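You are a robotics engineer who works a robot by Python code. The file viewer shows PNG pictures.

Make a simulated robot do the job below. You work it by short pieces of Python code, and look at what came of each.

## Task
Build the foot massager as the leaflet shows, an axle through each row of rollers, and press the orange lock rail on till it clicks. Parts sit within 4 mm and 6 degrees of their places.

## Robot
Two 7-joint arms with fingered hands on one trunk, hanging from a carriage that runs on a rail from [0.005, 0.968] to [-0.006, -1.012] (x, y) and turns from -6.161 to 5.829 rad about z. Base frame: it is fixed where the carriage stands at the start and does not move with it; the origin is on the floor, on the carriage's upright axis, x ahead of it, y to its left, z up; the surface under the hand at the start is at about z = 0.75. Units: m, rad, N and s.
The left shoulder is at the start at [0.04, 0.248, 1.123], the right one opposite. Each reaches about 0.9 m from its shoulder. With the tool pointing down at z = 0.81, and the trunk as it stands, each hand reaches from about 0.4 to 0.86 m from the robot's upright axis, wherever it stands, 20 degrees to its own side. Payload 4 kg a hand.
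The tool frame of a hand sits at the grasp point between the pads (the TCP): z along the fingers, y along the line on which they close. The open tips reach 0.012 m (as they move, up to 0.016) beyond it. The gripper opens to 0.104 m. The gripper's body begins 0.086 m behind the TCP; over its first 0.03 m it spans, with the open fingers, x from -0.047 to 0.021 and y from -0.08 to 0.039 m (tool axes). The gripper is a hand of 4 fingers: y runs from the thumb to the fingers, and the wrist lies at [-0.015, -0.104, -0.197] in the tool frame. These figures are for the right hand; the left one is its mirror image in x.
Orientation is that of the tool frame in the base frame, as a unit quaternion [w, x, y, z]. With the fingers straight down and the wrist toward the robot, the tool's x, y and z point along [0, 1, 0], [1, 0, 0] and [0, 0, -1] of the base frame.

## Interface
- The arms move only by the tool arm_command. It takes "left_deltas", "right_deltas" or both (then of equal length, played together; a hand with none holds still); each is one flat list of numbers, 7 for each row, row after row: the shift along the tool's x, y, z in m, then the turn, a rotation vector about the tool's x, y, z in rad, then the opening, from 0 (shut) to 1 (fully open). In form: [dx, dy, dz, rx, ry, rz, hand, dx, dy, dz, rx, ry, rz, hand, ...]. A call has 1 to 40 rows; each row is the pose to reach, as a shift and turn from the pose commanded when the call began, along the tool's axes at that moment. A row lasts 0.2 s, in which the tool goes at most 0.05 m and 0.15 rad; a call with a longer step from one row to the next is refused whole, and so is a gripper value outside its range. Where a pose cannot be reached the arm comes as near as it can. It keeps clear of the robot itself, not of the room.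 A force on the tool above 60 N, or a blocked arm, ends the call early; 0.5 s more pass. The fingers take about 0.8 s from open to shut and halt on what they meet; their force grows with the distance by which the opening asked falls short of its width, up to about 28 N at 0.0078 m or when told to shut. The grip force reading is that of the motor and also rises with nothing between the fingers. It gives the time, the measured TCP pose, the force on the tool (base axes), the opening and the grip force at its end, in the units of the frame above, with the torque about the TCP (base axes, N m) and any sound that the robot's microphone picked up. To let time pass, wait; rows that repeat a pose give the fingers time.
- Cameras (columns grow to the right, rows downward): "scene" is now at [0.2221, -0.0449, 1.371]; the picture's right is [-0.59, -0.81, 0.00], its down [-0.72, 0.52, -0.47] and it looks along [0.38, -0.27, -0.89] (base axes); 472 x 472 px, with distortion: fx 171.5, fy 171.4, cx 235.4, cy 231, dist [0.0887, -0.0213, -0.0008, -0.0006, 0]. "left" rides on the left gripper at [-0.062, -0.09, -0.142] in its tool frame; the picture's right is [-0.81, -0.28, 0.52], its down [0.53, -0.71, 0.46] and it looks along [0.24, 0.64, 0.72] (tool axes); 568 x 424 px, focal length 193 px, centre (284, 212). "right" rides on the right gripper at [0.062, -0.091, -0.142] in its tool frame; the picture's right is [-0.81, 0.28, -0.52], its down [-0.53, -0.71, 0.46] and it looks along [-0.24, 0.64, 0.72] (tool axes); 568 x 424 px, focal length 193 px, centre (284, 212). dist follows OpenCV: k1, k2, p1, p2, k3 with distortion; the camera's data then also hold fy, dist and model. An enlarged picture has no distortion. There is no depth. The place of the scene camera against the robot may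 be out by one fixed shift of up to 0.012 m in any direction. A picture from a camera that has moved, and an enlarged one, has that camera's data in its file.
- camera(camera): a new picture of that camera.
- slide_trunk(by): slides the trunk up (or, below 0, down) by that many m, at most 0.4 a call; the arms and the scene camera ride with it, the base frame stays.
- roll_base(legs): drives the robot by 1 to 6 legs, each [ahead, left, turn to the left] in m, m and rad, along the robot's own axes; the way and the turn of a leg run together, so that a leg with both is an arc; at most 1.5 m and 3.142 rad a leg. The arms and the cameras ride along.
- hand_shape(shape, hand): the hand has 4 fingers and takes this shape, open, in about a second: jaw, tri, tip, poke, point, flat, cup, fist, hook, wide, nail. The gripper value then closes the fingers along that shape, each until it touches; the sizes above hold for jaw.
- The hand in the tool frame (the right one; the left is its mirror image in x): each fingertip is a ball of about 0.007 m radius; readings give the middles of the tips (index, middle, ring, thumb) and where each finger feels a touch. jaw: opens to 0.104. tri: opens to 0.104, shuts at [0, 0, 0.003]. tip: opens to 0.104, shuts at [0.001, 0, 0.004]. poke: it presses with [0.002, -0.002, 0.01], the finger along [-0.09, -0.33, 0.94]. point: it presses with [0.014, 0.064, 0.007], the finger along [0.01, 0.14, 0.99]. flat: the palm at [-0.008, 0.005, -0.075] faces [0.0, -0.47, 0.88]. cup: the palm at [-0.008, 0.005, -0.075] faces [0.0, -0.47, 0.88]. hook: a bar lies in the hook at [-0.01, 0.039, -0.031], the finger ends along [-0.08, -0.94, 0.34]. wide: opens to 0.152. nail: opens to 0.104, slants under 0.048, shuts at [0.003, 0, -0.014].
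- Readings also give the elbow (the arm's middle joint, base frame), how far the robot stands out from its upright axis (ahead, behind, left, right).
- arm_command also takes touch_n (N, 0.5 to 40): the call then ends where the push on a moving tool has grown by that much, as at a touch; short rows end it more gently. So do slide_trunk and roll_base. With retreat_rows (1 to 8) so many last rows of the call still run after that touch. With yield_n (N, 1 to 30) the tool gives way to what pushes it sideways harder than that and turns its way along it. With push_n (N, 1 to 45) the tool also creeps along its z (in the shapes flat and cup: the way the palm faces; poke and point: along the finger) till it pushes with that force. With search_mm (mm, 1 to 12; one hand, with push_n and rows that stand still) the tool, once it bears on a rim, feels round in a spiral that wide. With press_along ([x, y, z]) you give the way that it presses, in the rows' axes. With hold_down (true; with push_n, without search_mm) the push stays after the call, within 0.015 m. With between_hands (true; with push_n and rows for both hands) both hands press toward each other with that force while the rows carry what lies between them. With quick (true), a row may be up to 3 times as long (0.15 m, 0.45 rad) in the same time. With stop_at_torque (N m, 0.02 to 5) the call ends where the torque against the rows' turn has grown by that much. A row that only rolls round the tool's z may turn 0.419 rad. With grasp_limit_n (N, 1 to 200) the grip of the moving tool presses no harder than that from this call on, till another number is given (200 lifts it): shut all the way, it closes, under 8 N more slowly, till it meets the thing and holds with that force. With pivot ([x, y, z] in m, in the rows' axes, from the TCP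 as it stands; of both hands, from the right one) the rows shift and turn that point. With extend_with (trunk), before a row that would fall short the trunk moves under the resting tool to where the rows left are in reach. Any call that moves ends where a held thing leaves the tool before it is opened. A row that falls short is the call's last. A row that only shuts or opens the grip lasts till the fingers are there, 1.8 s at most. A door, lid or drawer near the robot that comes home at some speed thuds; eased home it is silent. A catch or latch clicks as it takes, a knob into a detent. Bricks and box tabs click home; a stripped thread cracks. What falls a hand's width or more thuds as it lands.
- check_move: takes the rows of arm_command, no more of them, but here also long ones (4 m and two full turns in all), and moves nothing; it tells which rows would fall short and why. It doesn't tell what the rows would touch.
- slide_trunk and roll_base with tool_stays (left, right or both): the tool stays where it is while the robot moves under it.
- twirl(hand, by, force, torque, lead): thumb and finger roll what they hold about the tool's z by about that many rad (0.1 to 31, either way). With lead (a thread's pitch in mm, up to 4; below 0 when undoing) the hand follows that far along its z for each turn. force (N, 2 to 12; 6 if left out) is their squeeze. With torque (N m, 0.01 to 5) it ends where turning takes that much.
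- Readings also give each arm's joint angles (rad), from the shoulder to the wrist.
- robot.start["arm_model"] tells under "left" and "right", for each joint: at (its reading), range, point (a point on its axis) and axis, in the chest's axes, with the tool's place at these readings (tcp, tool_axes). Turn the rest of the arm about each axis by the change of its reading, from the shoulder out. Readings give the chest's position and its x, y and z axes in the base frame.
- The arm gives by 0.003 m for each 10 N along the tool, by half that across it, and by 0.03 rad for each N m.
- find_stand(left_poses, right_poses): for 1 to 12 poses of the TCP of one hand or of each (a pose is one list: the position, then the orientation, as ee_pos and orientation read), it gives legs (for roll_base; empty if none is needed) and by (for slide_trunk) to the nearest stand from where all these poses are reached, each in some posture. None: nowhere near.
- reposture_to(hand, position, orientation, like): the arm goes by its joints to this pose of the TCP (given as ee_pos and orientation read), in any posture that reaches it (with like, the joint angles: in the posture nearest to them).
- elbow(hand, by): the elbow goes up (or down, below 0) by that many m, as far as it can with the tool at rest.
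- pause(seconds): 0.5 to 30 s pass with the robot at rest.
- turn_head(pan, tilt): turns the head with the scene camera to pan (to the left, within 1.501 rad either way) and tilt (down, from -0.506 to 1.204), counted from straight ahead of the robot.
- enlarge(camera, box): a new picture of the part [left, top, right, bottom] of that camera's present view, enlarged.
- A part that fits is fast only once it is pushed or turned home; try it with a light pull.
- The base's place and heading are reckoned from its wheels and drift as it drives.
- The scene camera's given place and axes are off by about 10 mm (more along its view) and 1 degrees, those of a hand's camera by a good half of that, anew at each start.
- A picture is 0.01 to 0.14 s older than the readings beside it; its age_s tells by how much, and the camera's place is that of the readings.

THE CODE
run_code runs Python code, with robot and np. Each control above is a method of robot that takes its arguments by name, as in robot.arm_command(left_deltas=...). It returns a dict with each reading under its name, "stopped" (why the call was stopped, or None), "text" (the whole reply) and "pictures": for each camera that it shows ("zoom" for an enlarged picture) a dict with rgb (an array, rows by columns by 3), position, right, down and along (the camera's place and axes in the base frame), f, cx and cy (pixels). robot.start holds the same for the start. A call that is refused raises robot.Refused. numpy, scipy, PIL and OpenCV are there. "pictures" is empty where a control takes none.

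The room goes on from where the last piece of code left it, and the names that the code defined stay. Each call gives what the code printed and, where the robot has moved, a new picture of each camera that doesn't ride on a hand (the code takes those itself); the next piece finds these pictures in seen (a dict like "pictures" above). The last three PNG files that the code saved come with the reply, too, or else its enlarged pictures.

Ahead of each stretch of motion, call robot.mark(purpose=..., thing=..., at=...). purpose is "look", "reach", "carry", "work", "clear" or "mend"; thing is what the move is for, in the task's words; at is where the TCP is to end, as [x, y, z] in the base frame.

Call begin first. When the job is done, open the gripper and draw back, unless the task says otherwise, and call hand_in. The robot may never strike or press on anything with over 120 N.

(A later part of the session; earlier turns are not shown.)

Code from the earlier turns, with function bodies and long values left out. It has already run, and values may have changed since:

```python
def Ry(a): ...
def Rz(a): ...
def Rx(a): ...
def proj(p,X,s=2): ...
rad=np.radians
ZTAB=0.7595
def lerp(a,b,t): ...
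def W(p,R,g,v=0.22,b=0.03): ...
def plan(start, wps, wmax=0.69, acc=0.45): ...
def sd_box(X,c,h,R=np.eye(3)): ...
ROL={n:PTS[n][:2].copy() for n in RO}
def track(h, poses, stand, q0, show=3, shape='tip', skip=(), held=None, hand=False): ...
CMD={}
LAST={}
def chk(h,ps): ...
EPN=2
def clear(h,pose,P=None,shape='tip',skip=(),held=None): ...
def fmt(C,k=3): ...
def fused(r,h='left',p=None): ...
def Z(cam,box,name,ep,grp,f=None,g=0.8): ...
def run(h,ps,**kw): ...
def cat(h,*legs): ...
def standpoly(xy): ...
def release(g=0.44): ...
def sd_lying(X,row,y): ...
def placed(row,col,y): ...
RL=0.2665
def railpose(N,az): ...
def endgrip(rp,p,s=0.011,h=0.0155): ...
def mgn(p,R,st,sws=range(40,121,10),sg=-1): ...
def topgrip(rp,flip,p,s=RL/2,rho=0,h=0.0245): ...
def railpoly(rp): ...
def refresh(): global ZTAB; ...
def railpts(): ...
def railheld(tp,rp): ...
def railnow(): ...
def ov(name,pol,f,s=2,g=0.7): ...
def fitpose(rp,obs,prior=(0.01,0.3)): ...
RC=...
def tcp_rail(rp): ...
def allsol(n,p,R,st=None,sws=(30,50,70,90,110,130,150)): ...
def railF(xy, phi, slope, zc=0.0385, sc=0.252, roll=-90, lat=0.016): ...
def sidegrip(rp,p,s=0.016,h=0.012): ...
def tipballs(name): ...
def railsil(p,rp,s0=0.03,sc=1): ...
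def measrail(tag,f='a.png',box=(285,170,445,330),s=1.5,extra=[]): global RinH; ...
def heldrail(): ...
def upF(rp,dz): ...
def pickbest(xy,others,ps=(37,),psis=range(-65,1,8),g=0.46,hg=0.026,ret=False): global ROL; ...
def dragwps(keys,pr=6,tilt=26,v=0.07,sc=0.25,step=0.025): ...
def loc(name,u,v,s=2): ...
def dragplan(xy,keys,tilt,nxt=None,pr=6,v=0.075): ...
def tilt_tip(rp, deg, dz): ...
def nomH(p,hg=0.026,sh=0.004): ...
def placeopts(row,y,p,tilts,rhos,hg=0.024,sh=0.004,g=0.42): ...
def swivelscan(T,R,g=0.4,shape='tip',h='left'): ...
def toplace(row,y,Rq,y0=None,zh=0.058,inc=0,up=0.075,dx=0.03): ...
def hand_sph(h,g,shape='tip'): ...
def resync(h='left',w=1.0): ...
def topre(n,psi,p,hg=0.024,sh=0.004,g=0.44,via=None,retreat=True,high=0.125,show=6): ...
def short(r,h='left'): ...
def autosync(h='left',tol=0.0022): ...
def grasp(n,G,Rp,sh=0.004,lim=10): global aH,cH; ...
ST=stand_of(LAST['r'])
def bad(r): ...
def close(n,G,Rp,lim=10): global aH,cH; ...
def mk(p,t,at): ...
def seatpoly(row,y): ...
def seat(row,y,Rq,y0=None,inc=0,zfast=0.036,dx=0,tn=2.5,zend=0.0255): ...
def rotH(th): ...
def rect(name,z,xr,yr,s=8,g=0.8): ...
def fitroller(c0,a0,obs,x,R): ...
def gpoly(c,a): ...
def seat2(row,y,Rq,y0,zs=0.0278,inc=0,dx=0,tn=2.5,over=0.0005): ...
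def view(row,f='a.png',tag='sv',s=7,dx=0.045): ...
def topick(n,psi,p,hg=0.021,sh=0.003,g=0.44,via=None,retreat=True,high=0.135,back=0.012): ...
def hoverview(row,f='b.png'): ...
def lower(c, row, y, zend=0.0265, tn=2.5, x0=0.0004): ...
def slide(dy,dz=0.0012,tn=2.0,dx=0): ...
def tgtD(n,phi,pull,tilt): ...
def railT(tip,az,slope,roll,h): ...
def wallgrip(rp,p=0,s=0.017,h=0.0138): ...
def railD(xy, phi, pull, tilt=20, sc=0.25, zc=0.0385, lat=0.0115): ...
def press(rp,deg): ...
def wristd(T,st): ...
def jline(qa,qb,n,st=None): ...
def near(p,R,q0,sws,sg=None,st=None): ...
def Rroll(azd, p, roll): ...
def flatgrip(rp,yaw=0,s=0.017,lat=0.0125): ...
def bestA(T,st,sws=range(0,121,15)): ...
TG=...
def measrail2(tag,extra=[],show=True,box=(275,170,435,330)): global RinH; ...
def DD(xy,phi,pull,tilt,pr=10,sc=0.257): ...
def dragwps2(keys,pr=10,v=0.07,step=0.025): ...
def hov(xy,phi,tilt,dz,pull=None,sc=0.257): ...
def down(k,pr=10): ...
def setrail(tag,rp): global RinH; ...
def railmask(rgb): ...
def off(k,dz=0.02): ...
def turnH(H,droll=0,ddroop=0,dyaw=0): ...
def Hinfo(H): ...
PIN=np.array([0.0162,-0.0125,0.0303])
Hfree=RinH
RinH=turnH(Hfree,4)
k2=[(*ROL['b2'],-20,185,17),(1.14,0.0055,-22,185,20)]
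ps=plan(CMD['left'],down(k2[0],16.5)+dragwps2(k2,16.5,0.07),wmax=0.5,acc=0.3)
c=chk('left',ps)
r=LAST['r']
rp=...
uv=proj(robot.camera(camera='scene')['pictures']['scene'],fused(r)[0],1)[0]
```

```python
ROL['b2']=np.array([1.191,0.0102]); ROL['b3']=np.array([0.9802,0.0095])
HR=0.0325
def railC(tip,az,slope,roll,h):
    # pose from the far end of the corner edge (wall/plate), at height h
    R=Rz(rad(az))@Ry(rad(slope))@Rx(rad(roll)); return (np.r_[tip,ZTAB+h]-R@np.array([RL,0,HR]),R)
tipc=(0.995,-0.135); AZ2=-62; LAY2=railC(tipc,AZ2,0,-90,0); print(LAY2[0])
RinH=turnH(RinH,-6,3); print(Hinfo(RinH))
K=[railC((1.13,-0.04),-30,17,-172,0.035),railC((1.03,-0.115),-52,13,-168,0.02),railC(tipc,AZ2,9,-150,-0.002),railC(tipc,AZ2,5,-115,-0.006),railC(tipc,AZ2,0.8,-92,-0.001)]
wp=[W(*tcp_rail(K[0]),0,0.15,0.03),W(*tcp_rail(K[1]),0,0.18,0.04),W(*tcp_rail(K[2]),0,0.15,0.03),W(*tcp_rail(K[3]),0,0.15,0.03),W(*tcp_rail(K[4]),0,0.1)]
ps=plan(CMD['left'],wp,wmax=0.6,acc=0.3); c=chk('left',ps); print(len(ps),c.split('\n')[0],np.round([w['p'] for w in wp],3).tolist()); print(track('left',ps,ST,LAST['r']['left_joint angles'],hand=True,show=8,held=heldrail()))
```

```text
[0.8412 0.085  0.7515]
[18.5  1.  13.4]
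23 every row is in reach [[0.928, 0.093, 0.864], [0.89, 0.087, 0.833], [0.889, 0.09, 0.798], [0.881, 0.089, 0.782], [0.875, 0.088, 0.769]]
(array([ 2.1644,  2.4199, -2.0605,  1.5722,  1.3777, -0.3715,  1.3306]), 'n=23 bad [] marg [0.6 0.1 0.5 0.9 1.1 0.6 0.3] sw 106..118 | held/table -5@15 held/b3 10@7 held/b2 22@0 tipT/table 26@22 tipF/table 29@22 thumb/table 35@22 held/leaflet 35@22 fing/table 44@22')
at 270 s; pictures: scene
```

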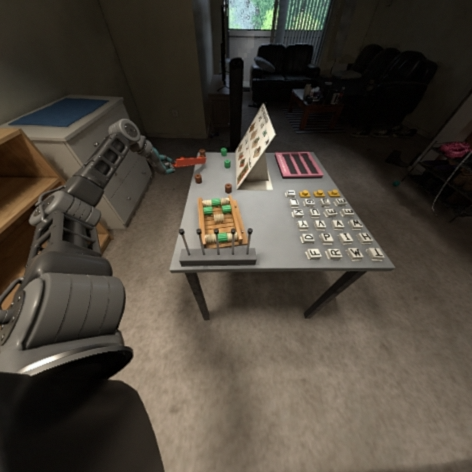

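```python
K=[railC((1.125,-0.035),-29,14,-174,0.06),railC((1.01,-0.128),-58,9,-172,0.05),railC(tipc,AZ2,9,-160,-0.002)]
wp=[W(*tcp_rail(K[0]),0,0.15,0.03),W(*tcp_rail(K[1]),0,0.18,0.025),W(*tcp_rail(K[2]),0,0.1)]
ps=plan(CMD['left'],wp,wmax=0.55,acc=0.3); c=chk('left',ps); print(len(ps),c.split('\n')[0]); print(track('left',ps,ST,LAST['r']['left_joint angles'],hand=True,show=5,held=heldrail())); assert c.startswith('every')
mk('mend','orange lock rail',tcp_rail(LAY2)[0]); r=run('left',ps); short(r); print(r['left_fingertips']); rp=measrail2('43',extra=standpoly(ROL['b3']))
```

```text
11 every row is in reach
(array([ 2.4325,  2.0295, -1.9909,  0.9051,  1.7937, -1.4291,  1.7366]), 'n=11 bad [] marg [0.5 0.5 0.6 0.8 1.  0.5 0.2] sw 118..118 | held/table -1@10 held/b3 15@9 held/b2 22@0 tipF/table 43@10 held/leaflet 47@10')
  off: pos [-1.4  0.   0.7] rot [-0.17 -0.06 -0.05]
  t 272.7 stop None F [0.2, 1.1, -0.4] w 0.0014 gf 27.5 q [2.468, 2.047, -1.977, 0.922, 1.751, -1.447, 1.747] elb [0.4882, 0.2572, 0.9126] ['left_touch: [[-0.0013, 0.0032, 0.0043], -, -, [-0.0017, -0.0018, 0.0017]]']
[[-0.0013, 0.006, 0.0034], [0.0089, -0.002, -0.0584], [0.026, -0.0037, -0.0664], [-0.0014, -0.0068, 0.002]]
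t 272.7 in hand: yaw 20.0 droop 1.6 roll 1.2 world [ -60.5    9.2 -172. ] tip [ 1.0085 -0.1266  0.0029] pinch [ 16.7 -13.2  29.5]
at 273 s; pictures: scene, a.png, b.png
```

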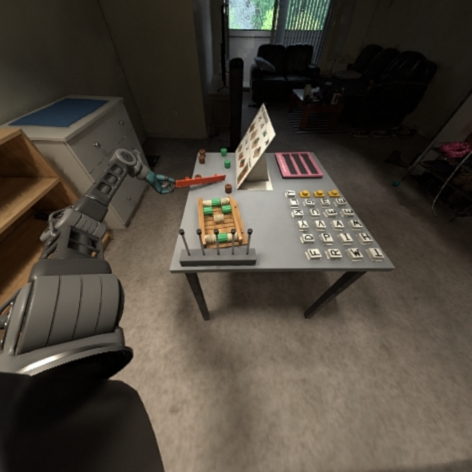

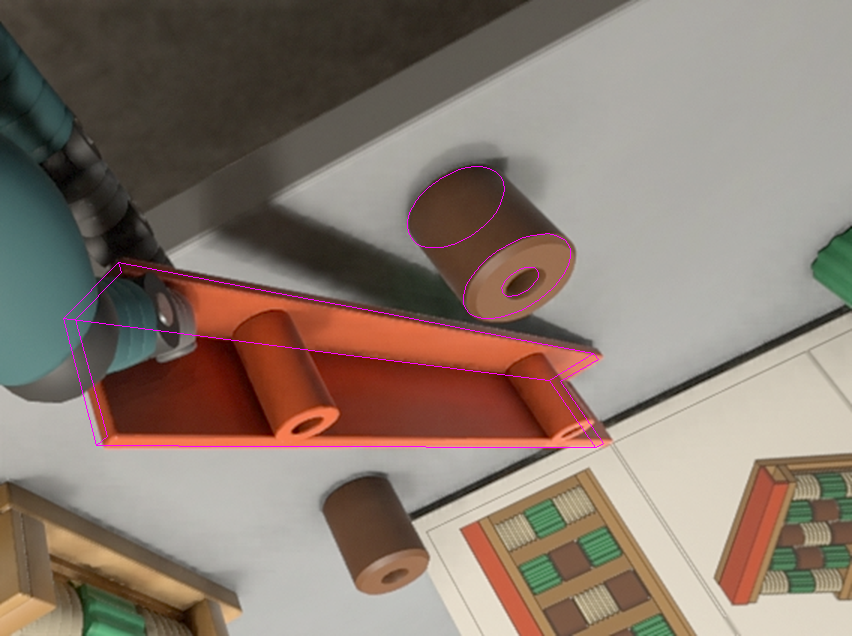

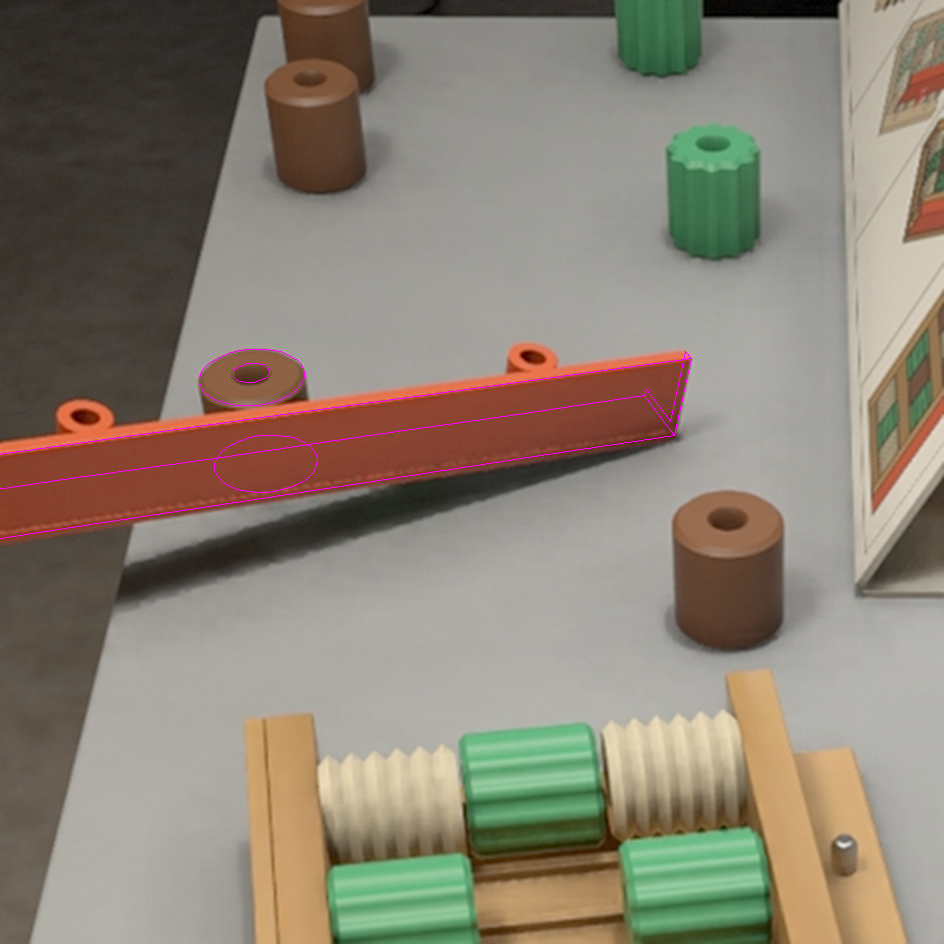

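```python
tipc=(0.9985,-0.133); AZ2=-61; LAY2=railC(tipc,AZ2,0,-90,0); print(LAY2[0])
K=[railC(tipc,AZ2,7,-140,-0.002),railC(tipc,AZ2,4,-108,-0.003),railC(tipc,AZ2,0.9,-91,-0.001)]
wp=[W(*tcp_rail(K[0]),0,0.15,0.03),W(*tcp_rail(K[1]),0,0.15,0.03),W(*tcp_rail(K[2]),0,0.1)]
ps=plan(CMD['left'],wp,wmax=0.6,acc=0.3); c=chk('left',ps); print(len(ps),c.split('\n')[0]); print(track('left',ps,ST,LAST['r']['left_joint angles'],hand=True,show=5)); assert c.startswith('every')
r=run('left',ps); short(r); print(r['left_fingertips']); rp=measrail2('44',extra=standpoly(ROL['b3']))
```

```text
[0.8409 0.0843 0.7515]
17 every row is in reach
(array([ 2.2191,  2.4719, -2.0949,  1.6152,  1.0781, -0.2588,  1.3734]), 'n=17 bad [] marg [0.5 0.1 0.5 0.9 1.1 0.6 1.3] sw 109..121 | tipT/table 24@16 tipF/table 29@16 thumb/table 32@16 fing/table 44@16 curl/table 58@16')
  off: pos [-1.3  0.6 -0.3] rot [-0.11 -0.1   0.43]
  t 276.5 stop None F [0.3, -0.4, 0.1] w 0.0014 gf 28.0 q [2.19, 2.464, -2.1, 1.623, 1.018, -0.239, 1.461] elb [0.3649, 0.3342, 0.8664] ['left_touch: [[-0.0025, 0.0034, 0.0043], -, -, [-0.0007, -0.0018, 0.0024]]']
[[-0.0009, 0.0056, 0.0033], [0.0089, -0.002, -0.0584], [0.026, -0.0037, -0.0664], [-0.0014, -0.0068, 0.002]]
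t 276.5 in hand: yaw 19.8 droop -0.1 roll 1.5 world [-62.2   0.8 -90.7] tip [ 0.9924 -0.1347  0.0106] pinch [ 17.1 -13.   28.8]
at 276 s; pictures: scene, a.png, b.png
```

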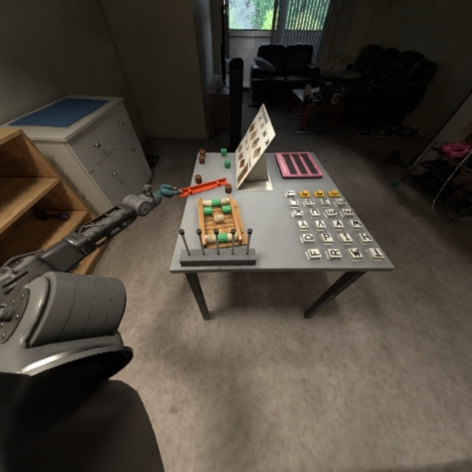

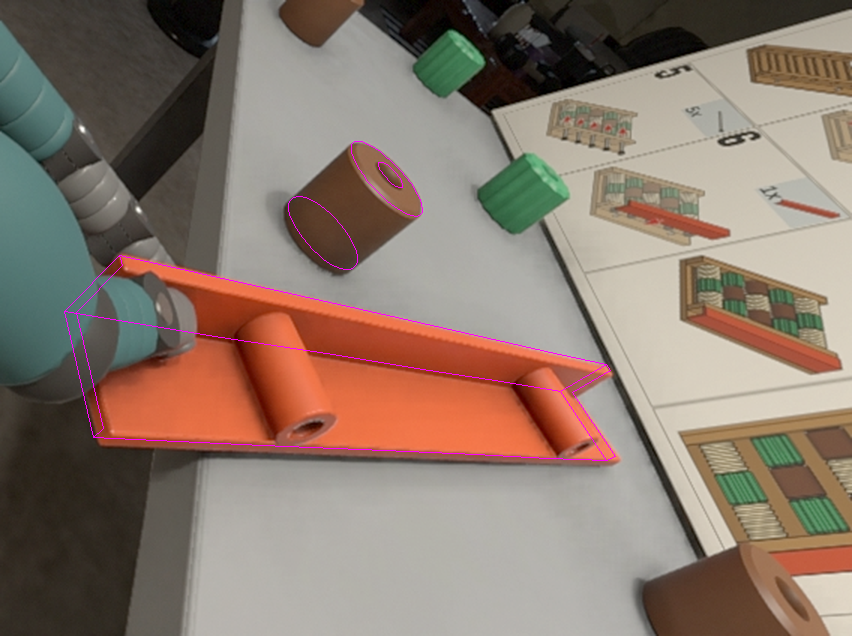

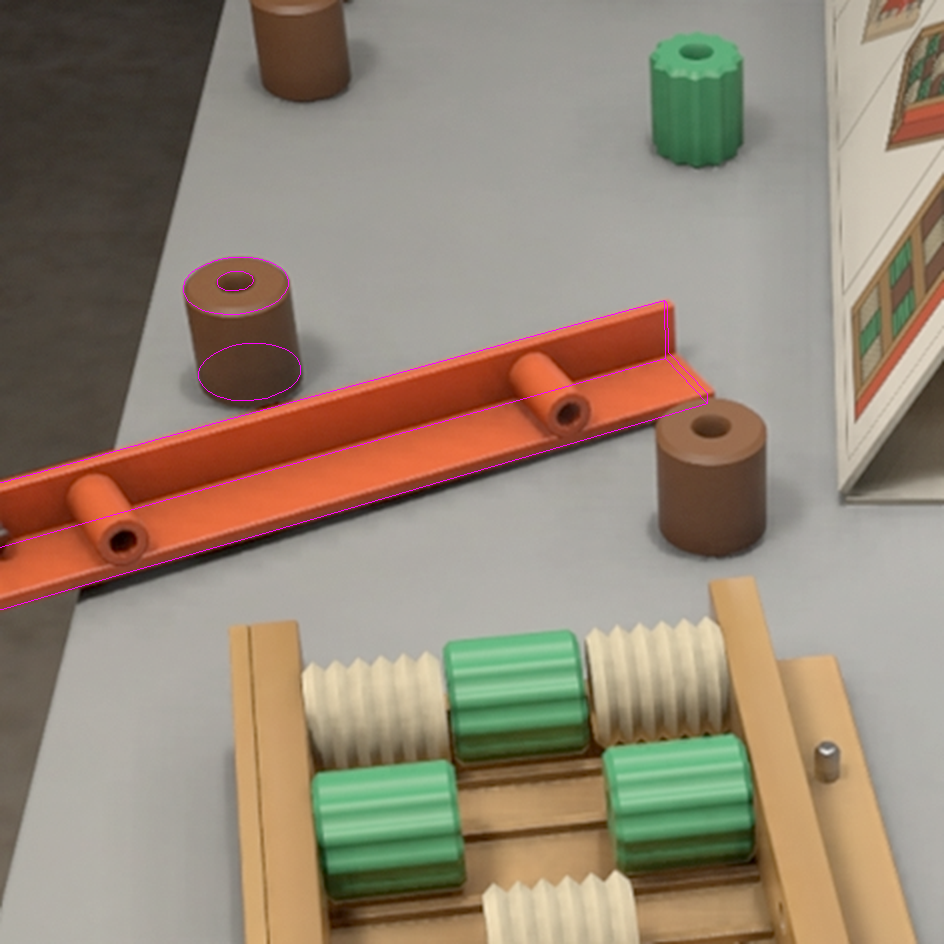

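```python
az=-62.1; LAY2=(np.r_[rp[0][:2]+0.001*rp[1][:2,0],ZTAB],Rz(rad(az))@Rx(rad(-90))); print(LAY2[0])
def wallgrip(rp,yaw=0,s=0.02,h=0.0145):
    az=np.degrees(np.arctan2(rp[1][1,0],rp[1][0,0])); R=Rroll(az+yaw,0,0)
    return rp[0]+rp[1]@np.array([s,-0.0022,h])-R[:,2]*0.003+R[:,1]*0.0007,R
YAWG=-14; Gw,Rw=wallgrip(LAY2,YAWG); print(Gw,fmt(clear('left',(Gw,Rw,0.2),shape='tri'),4)); allsol('grip',Gw,Rw,sws=(70,90,110,130))
P0=CMD['left']; pre=Gw-0.048*Rw[:,2]
ps0=[(P0[0],P0[1],0.08),(P0[0],P0[1],0.15),(P0[0],P0[1],0.15)]
wp=[W(P0[0]-0.035*P0[1][:,2],P0[1],0.15,0.08,0.012),W(pre+[0,0.008,0.012],Rroll(az-10,16,50),0.4,0.15,0.08),W(pre,Rw,0.9,0.15)]
ps=ps0+plan(ps0[-1],wp); c=chk('left',ps+plan(ps[-1],[W(Gw,Rw,0.2)])); print(len(ps),c.split('\n')[0][:150]); print('   ',track('left',ps,ST,LAST['r']['left_joint angles'],hand=True,show=2))
def raildist(ps,rp,shape):
    out=[]
    for p,R,g in ps:
        n,c,rr=hand_sph('left',g,shape); X=p+c@R.T
        d=np.minimum(sd_box(X,rp[0]+rp[1]@[RL/2,-0.002,0.016],np.array([RL/2,0.002,0.016]),rp[1]),sd_box(X,rp[0]+rp[1]@[RL/2,-0.0115,0.0308],np.array([RL/2,0.0115,0.0017]),rp[1]))-rr; out.append(int(d.min()*1000))
    return out
print(raildist(ps,LAY2,'tip'))
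```

```text
[0.8404 0.0854 0.7515]
[0.8619 0.0775 0.753 ] tipF/table 10 tipT/table 21 fing/table 24 thumb/table 32
grip [0.862 0.077 0.753] 
    sw70 mg0.1 [ 1.7  2.  -2.1  1.1  2.8 -1.   1.5]
    sw70 mg0.5 [ 1.7  2.  -2.1  1.1 -0.4  1.  -1.7]
    sw90 mg0.4 [ 2.   2.1 -2.1  1.1  2.4 -1.1  1.6]
    sw90 mg0.4 [ 2.   2.1 -2.1  1.1 -0.7  1.1 -1.5]
    sw110 mg0.4 [ 2.3  2.2 -2.1  1.1  2.  -1.2  1.8]
    sw110 mg0.4 [ 2.3  2.2 -2.1  1.1 -1.1  1.2 -1.4]
    sw130 mg0.6 [-0.5  0.9  1.1  1.1  1.7 -1.4  1.8]
    sw130 mg0.6 [-0.5  0.9  1.1  1.1 -1.4  1.4 -1.3]
21 every row is in reach
    (array([ 1.9447,  2.1229, -2.0834,  1.0224,  2.4747, -1.1515,  1.5526]), 'n=21 bad [] marg [0.8 0.1 0.5 0.9 0.4 0.9 1.4] sw 86..103 | tipT/table 22@1 thumb/table 30@1')
[2, 6, 6, 6, 12, 17, 20, 23, 26, 29, 30, 32, 33, 34, 34, 34, 34, 34, 35, 35, 36]
at 276 s; pictures: scene
```

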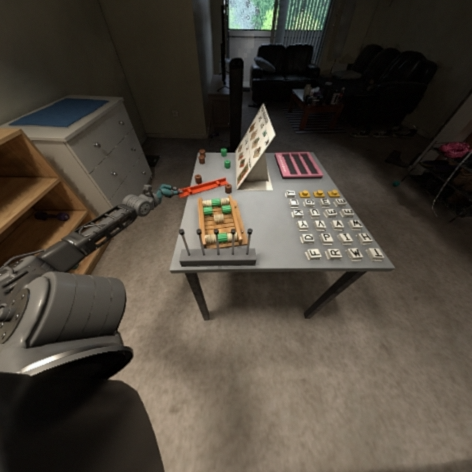

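```python
r=run('left',[(P0[0],P0[1],0.15)]); short(r)
ps=plan(CMD['left'],wp); r=run('left',ps); short(r); assert not bad(r)
r=robot.hand_shape(shape='tri',hand='left'); LAST['r']=r; CMD['left']=(CMD['left'][0],CMD['left'][1],1.0); autosync()
p1=Gw-0.031*Rw[:,2]
ps=[lerp(CMD['left'],(p1,Rw,0.2),t) for t in (0.3,0.6,0.85,1)]; r=run('left',ps); short(r); print(r['left_fingertips'])
Z('left',[265,170,425,330],'l45',EPN,'l45'); ov('l45',railpoly(LAY2)+tipballs('l45'),'a.png',1.5)
Z('scene',[155,160,240,225],'s45',EPN,'s45'); ov('s45',railpoly(LAY2)+tipballs('s45'),'b.png')
```

```text
off: pos [-1.3  0.6 -0.1] rot [-0.06  0.16  0.36]
  t 277.8 stop None F [-0.3, -0.1, -0.6] w 0.018 gf 0.0 q [2.189, 2.463, -2.1, 1.623, 1.021, -0.239, 1.461] elb [0.3658, 0.334, 0.8677] []
  off: pos [0.1 0.9 0.3] rot [-0.   -0.    0.23]
  t 282.0 stop None F [0.9, 0.8, -0.1] w 0.0936 gf 0.0 q [2.063, 2.166, -2.049, 1.035, 2.314, -1.194, 1.616] elb [0.4408, 0.3096, 0.9302] []
  off: pos [-0.4  0.4  0.9] rot [ 0.03 -0.24  0.15]
  t 284.2 stop None F [0.0, -0.4, 0.2] w 0.027 gf 1.2 q [2.075, 2.15, -2.07, 1.054, 2.314, -1.162, 1.639] elb [0.4487, 0.307, 0.9286] []
[[-0.0094, 0.0199, 0.0041], [0.0091, 0.0203, 0.0046], [0.0251, -0.0072, -0.0557], [-0.0006, -0.0212, 0.0031]]
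at 284 s; pictures: scene, a.png, b.png
```

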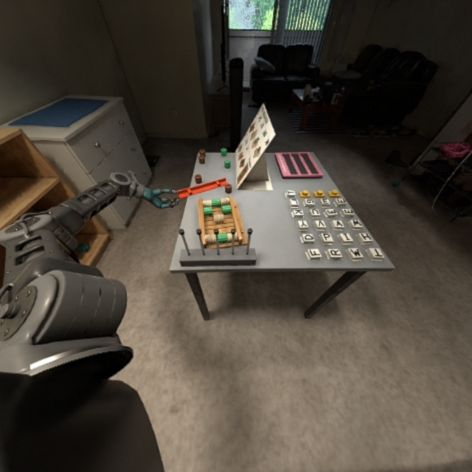

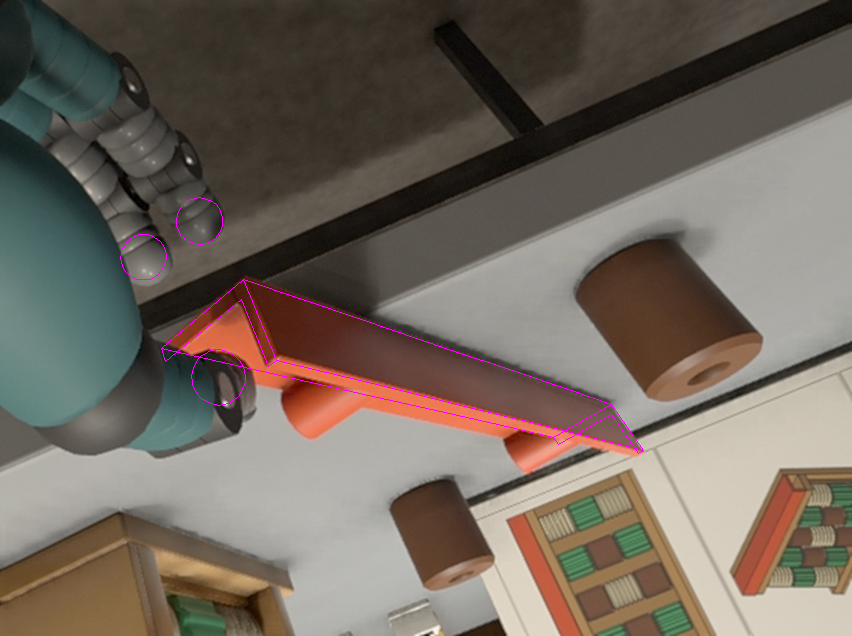

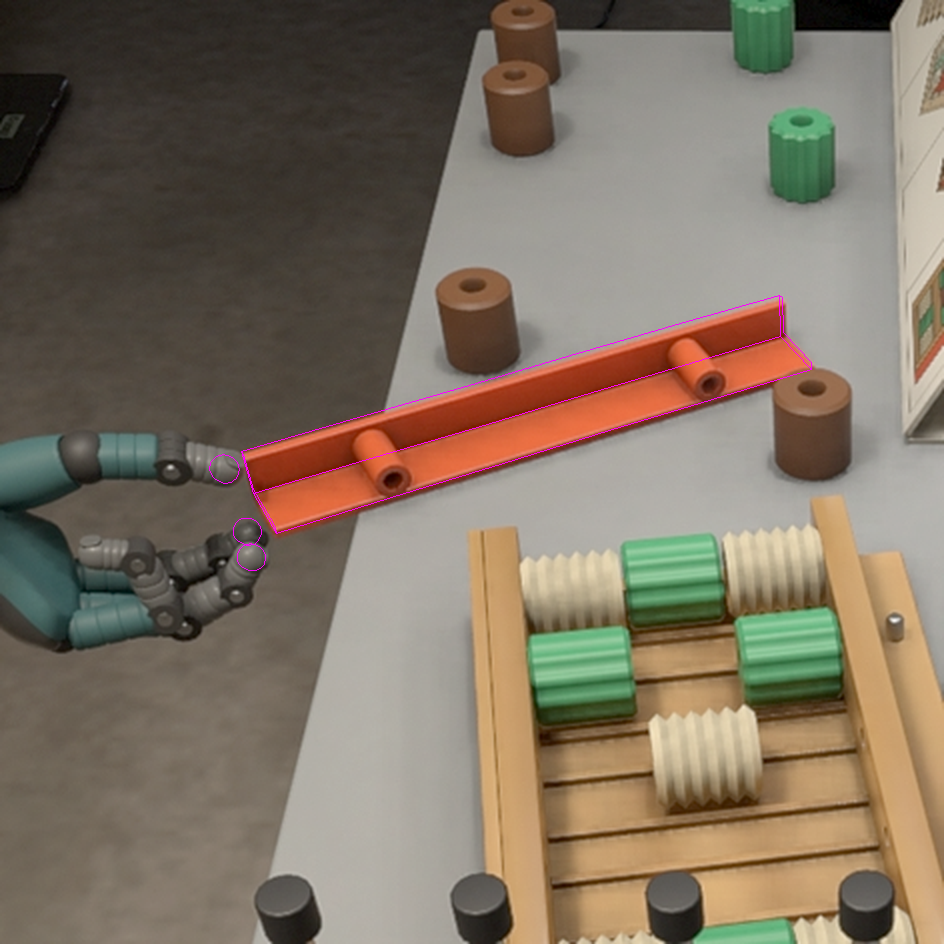

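```python
Gw,Rw=wallgrip(LAY2,YAWG,s=0.019,h=0.0136); ax=LAY2[1][:,0]
ps=plan(CMD['left'],[W(Gw-0.022*ax-[0,0,0.0005],Rw,0.19,0.04,0.004),W(Gw-[0,0,0.0004],Rw,0.18,0.04)]); r=run('left',ps); short(r); assert not bad(r)
r=run('left',[(CMD['left'][0],Rw,0)],grasp_limit_n=200); short(r); print(r['left_fingertips'])
x,R,_=fused(LAST['r']); RinH=(R.T@(LAY2[0]-x),R.T@LAY2[1]); PIN=LAY2[1].T@(x+R@np.array([0,-0.0007,0.003])-LAY2[0]); print(PIN)
for t in np.array(r['left_fingertips'])[[0,1,3]]: print(np.round(RinH[1].T@(t-RinH[0])*1000,1))
Z('left',[275,170,435,330],'l46',EPN,'l46'); ov('l46',railpoly(LAY2)+tipballs('l46'),'a.png',1.5)
```

```text
off: pos [-0.9  0.6  1.4] rot [ 0.02 -0.16  0.23]
  t 285.6 stop None F [-0.8, -0.3, -0.1] w 0.0168 gf 0.1 q [2.089, 2.122, -2.105, 1.091, 2.313, -1.107, 1.679] elb [0.4519, 0.3014, 0.9305] []
  off: pos [-1.   0.8  1.3] rot [ 0.01 -0.08  0.31]
  t 286.7 stop None F [-0.2, -0.7, 0.0] w 0.0015 gf 28.1 q [2.089, 2.122, -2.105, 1.091, 2.313, -1.107, 1.679] elb [0.4519, 0.3014, 0.9305] ['left_touch: [[-0.0098, 0.0021, 0.0046], [0.0082, 0.0024, 0.0029], -, [0.0007, -0.0044, 0.0029]]']
[[-0.0088, 0.0061, 0.0044], [0.0084, 0.0062, 0.0025], [0.0256, -0.008, -0.0569], [-0.0001, -0.0095, 0.0028]]
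[ 0.0178 -0.0031  0.0131]
[21.3  3.7 21.3]
[15.4  3.8  5.1]
[ 17.7 -11.9  13.2]
at 287 s; pictures: scene, a.png
```

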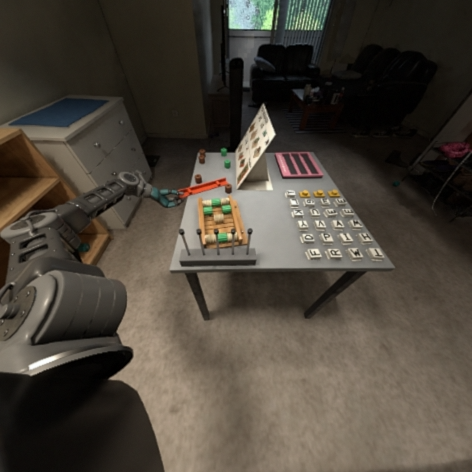

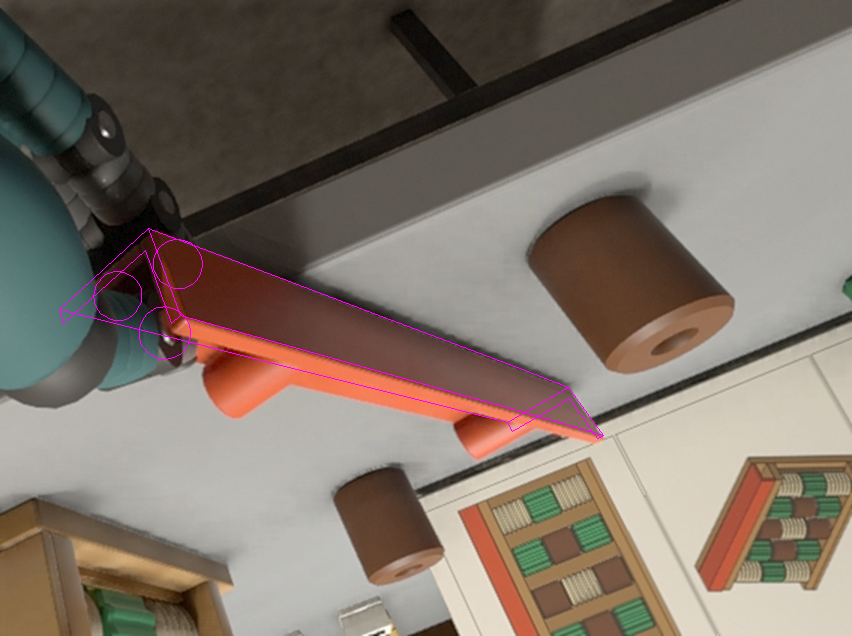

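```python
def railD(xy,phi,pull,tilt=20,sc=0.25,zc=0.0385,lat=0.016):
    d=np.array([np.cos(rad(pull)),np.sin(rad(pull)),0]); n=d*np.sin(rad(tilt))-np.array([0,0,np.cos(rad(tilt))])
    ax=np.array([np.cos(rad(phi)),np.sin(rad(phi)),0]); ax[2]=-(ax[:2]@n[:2])/n[2]; ax/=np.linalg.norm(ax)
    R=np.stack([ax,n,np.cross(ax,n)],1); c=np.r_[np.array(xy)-0.016*d[:2],ZTAB+zc]
    return (c-R@np.array([sc,0,lat]),R)
def press(rp,deg):
    piv=rp[0]+rp[1]@PIN; R=rp[1]@Rz(rad(deg)); return (piv-R@PIN,R)
def Hinfo(H): d=H[1][:,0]; return np.round([np.degrees(np.arctan2(-d[0],d[2])),np.degrees(np.arcsin(d[1])),np.degrees(np.arcsin(H[1][1,2]))],1)
H0=RinH; P0=CMD['left']; Hv=hov(ROL['b2'],-22,10,0.065)
ps=plan(P0,[W(P0[0]+[0,0,0.045],P0[1],0,0.08,0.02),W(*hov((1.02,-0.085),-52,4,0.07),0,0.15,0.05),W(*Hv,0,0.18)],wmax=0.5,acc=0.3)
c=chk('left',ps); print(len(ps),c.split('\n')[0]); print(track('left',ps,ST,LAST['r']['left_joint angles'],hand=True,show=5,held=heldrail(),shape='tri')); assert c.startswith('every')
mk('carry','orange lock rail, as a rake for the far rollers',Hv[0]); r=run('left',ps); short(r); print(r['left_fingertips']); rp=measrail2('47',extra=standpoly(ROL['b2'])); print(Hinfo(RinH))
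```

```text
12 every row is in reach
(array([ 1.622 ,  1.9097, -1.5395,  1.1222,  1.795 , -0.923 ,  2.7951]), 'n=12 bad [] marg [0.9 0.4 0.5 1.1 0.5 0.9 0.2] sw 94..94 | held/table 10@0 tipF/table 11@0 tipT/table 22@0 fing/table 24@0 thumb/table 33@0')
  off: pos [-1.   1.8 -0. ] rot [-0.06  0.19 -0.07]
  t 289.6 stop None F [-0.5, -0.2, -0.8] w 0.0 gf 28.2 q [1.552, 1.916, -1.51, 1.129, 1.836, -0.901, 2.794] elb [0.4915, 0.2751, 1.0204] ['left_touch: [[-0.0094, 0.0018, 0.0042], [0.0088, 0.0009, 0.003], -, [-0.0002, -0.005, 0.0019]]']
[[-0.0091, 0.0044, 0.0048], [0.008, 0.006, 0.0022], [0.0263, -0.0045, -0.0652], [-0.0001, -0.0095, 0.0028]]
t 289.6 in hand: yaw 12.4 droop 5.5 roll 83.3 world [-23.5  15.6 -86.5] tip [1.215  0.0112 0.0922] pinch [18.2 -1.6 13.1]
[12.4  5.5 -3.8]
at 290 s; pictures: scene, a.png, b.png
```

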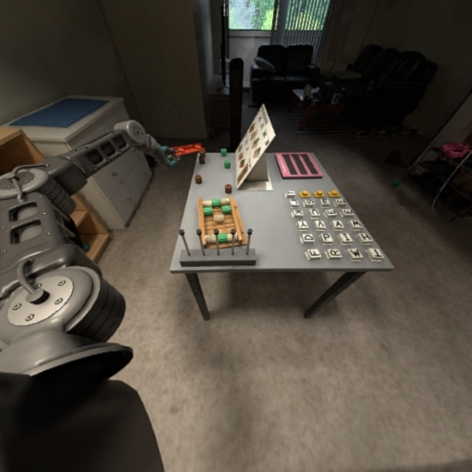

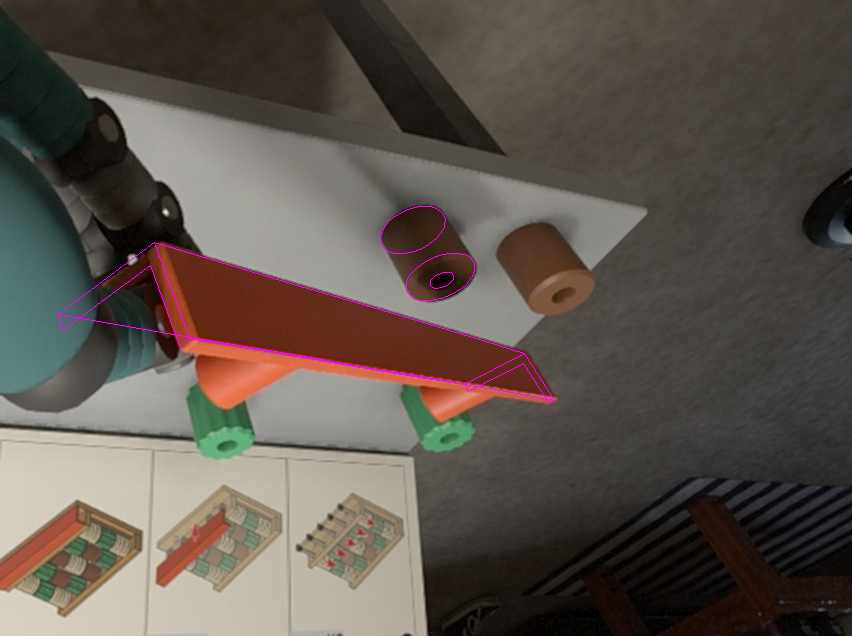

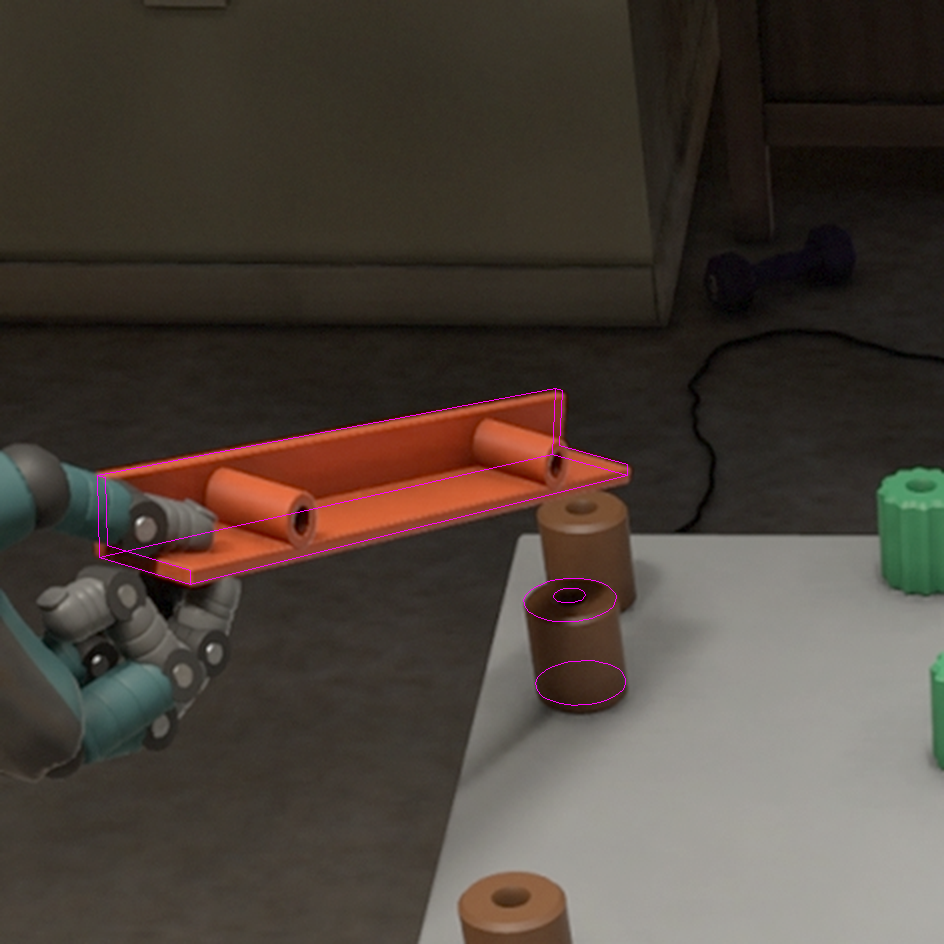

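```python
Hfree=RinH
k2=[(*ROL['b2'],-20,185,18,0.253),(1.14,0.0055,-23,185,21,0.253)]
ps=plan(CMD['left'],[W(*hov(ROL['b2'],-20,18,0.012,pull=180,sc=0.253),0,0.12,0.008)]+down(k2[0],12)+dragwps2(k2,12,0.07),wmax=0.5,acc=0.3); c=chk('left',ps); print(len(ps),c.split('\n')[0]); assert c.startswith('every')
mk('work','far brown roller, drawn nearer with the rail',DD(TG['b2'],-29,185,22)[0]); r=run('left',ps); short(r); rp=measrail2('48',extra=standpoly(k2[-1][:2])); print(Hinfo(RinH))
```

```text
14 every row is in reach
  off: pos [-1.8  2.2 -0.8] rot [ 0.28 -0.15  0.27]
  t 292.8 stop None F [0.1, 0.3, -0.5] w 0.0 gf 28.2 q [1.545, 1.895, -1.503, 1.068, 1.955, -1.155, 2.939] elb [0.4953, 0.2716, 1.023] ['left_touch: [[-0.0085, 0.0009, 0.0043], [0.0088, 0.0024, 0.0027], -, [-0.0014, -0.0036, 0.0029]]']
t 292.8 in hand: yaw 12.7 droop -7.1 roll 82.7 world [ -21.3   18.3 -101.1] tip [1.177  0.0266 0.0423] pinch [18.7 -2.1 12.5]
[12.7 -7.1 -1.5]
at 293 s; pictures: scene, a.png, b.png
```

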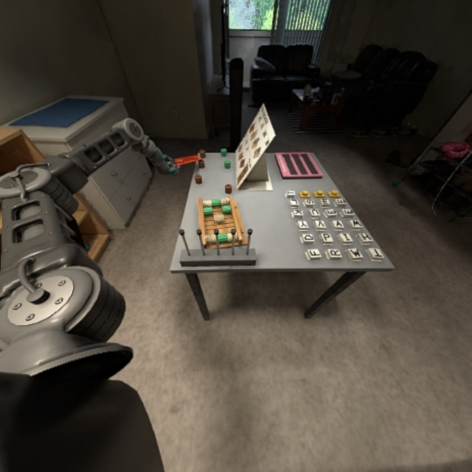

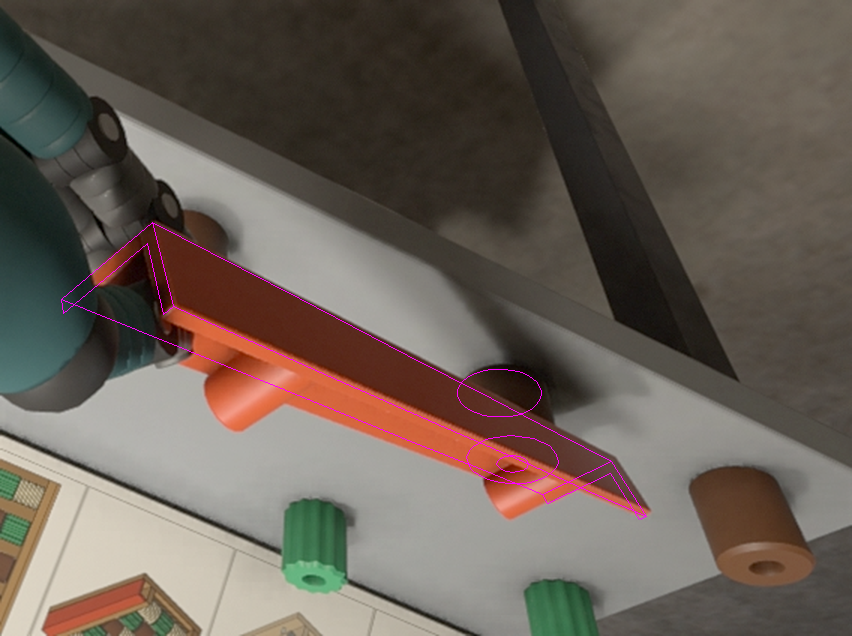

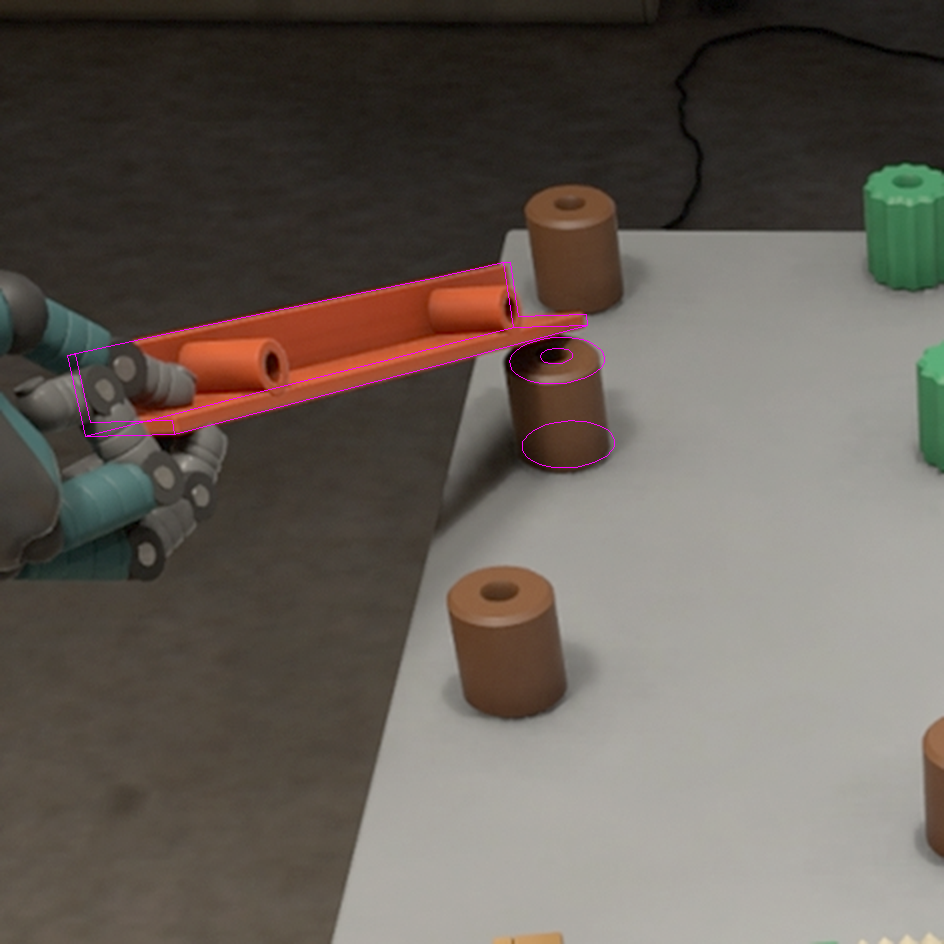

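```python
RinH=Hfree; TG.update(b2=np.array([1.030,-0.003]),b1=np.array([1.08,-0.004]))
for tilt,phi in ((13,-10),(13,-12),(11,-12),(15,-10),(15,-8)):
    T=DD(ROL['b1'],phi,181,tilt,12,0.257); print(tilt,phi,'d %.3f'%wristd(T,ST)[0],bestA(T,ST,range(30,121,15)))
k=[k2[-1],(1.09,0.0015,-27,185,22,0.253),(*TG['b2'],-31,185,22,0.253)]
wp=dragwps2(k,12,0.08); wp[-1]['b']=0.002
wp+=off(k[-1])+[W(*hov((1.16,0.0),-22,15,0.04),0,0.2,0.04),W(*hov(ROL['b1'],-12,12,0.018,pull=176),0,0.15)]
ps=plan(CMD['left'],wp,wmax=0.45,acc=0.3); k1=[(*ROL['b1'],-11,181,13),(1.22,0.011,-16,183,17)]
c=chk('left',ps); print(len(ps),c.split('\n')[0]); print(track('left',ps,ST,LAST['r']['left_joint angles'],hand=True,show=4,shape='tri'))
full=ps[1::2]+[ps[-1]]+plan(ps[-1],down(k1[0],12)+dragwps2(k1,12,0.07),wmax=0.5,acc=0.3); print(len(full),chk('left',full).split('\n')[0])
```

```text
13 -10 d 0.668 (np.float64(0.15596034334594), 45, array([-0.77,  1.82,  0.01,  0.53,  2.71, -0.82,  2.79]))
13 -12 d 0.673 (np.float64(0.19553293461377308), 75, array([ 1.86,  1.44, -2.12,  0.44,  2.18, -0.95,  2.81]))
11 -12 d 0.666 (np.float64(0.22342955778808982), 60, array([-0.72,  1.71,  0.21,  0.56,  2.45, -0.82,  2.78]))
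15 -10 d 0.676 (np.float64(0.14126580518735032), 75, array([ 1.83,  1.38, -2.08,  0.37,  2.16, -1.  ,  2.86]))
15 -8 d 0.672 (np.float64(0.13642791298497592), 45, array([-0.89,  1.85,  0.14,  0.47,  2.67, -0.89,  2.87]))
19 every row is in reach
(array([ 1.3253,  1.6633, -1.5109,  0.8438,  1.9705, -0.6341,  2.9474]), 'n=19 bad [] marg [1.3 0.3 0.9 0.8 0.8 0.8 0. ] sw 79..91 | knuck/b3 49@18 curl/b3 56@18 fing/b3 60@18')
22 every row is in reach
at 293 s; pictures: scene
```

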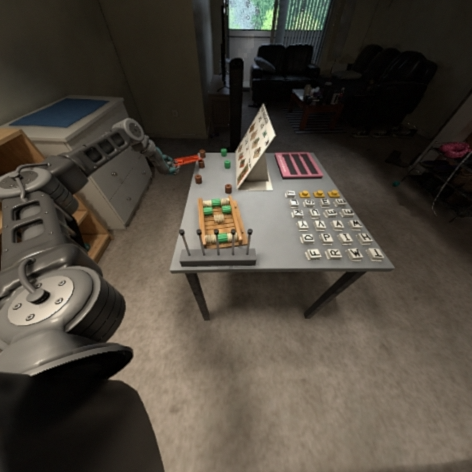

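```python
r=run('left',ps); short(r); print(bad(r)); rp=measrail2('49',extra=standpoly(ROL['b1'])+standpoly(TG['b2'])); print(Hinfo(RinH))
Z('scene',[185,135,255,205],'s49b',EPN,'s49'); ov('s49b',standpoly(TG['b2']),'c.png')
```

```text
off: pos [-0.2  1.3 -0.1] rot [-0.04 -0.   -0.  ]
  t 297.0 stop None F [-0.2, -0.4, -0.2] w 0.0 gf 28.5 q [1.562, 1.67, -1.695, 0.85, 1.911, -0.658, 2.96] elb [0.5335, 0.2096, 1.0125] ['left_touch: [[-0.0093, 0.0022, 0.0035], [0.0086, 0.0015, 0.003], -, [-0.0005, -0.0039, 0.0024]]']
False
t 297.0 in hand: yaw 12.7 droop 1.8 roll 87.8 world [-11.3   8.2 -96.7] tip [1.299  0.0302 0.0797] pinch [19.1 -1.4 12.8]
[12.7  1.8  1.3]
at 297 s; pictures: scene, a.png, b.png, c.png
```

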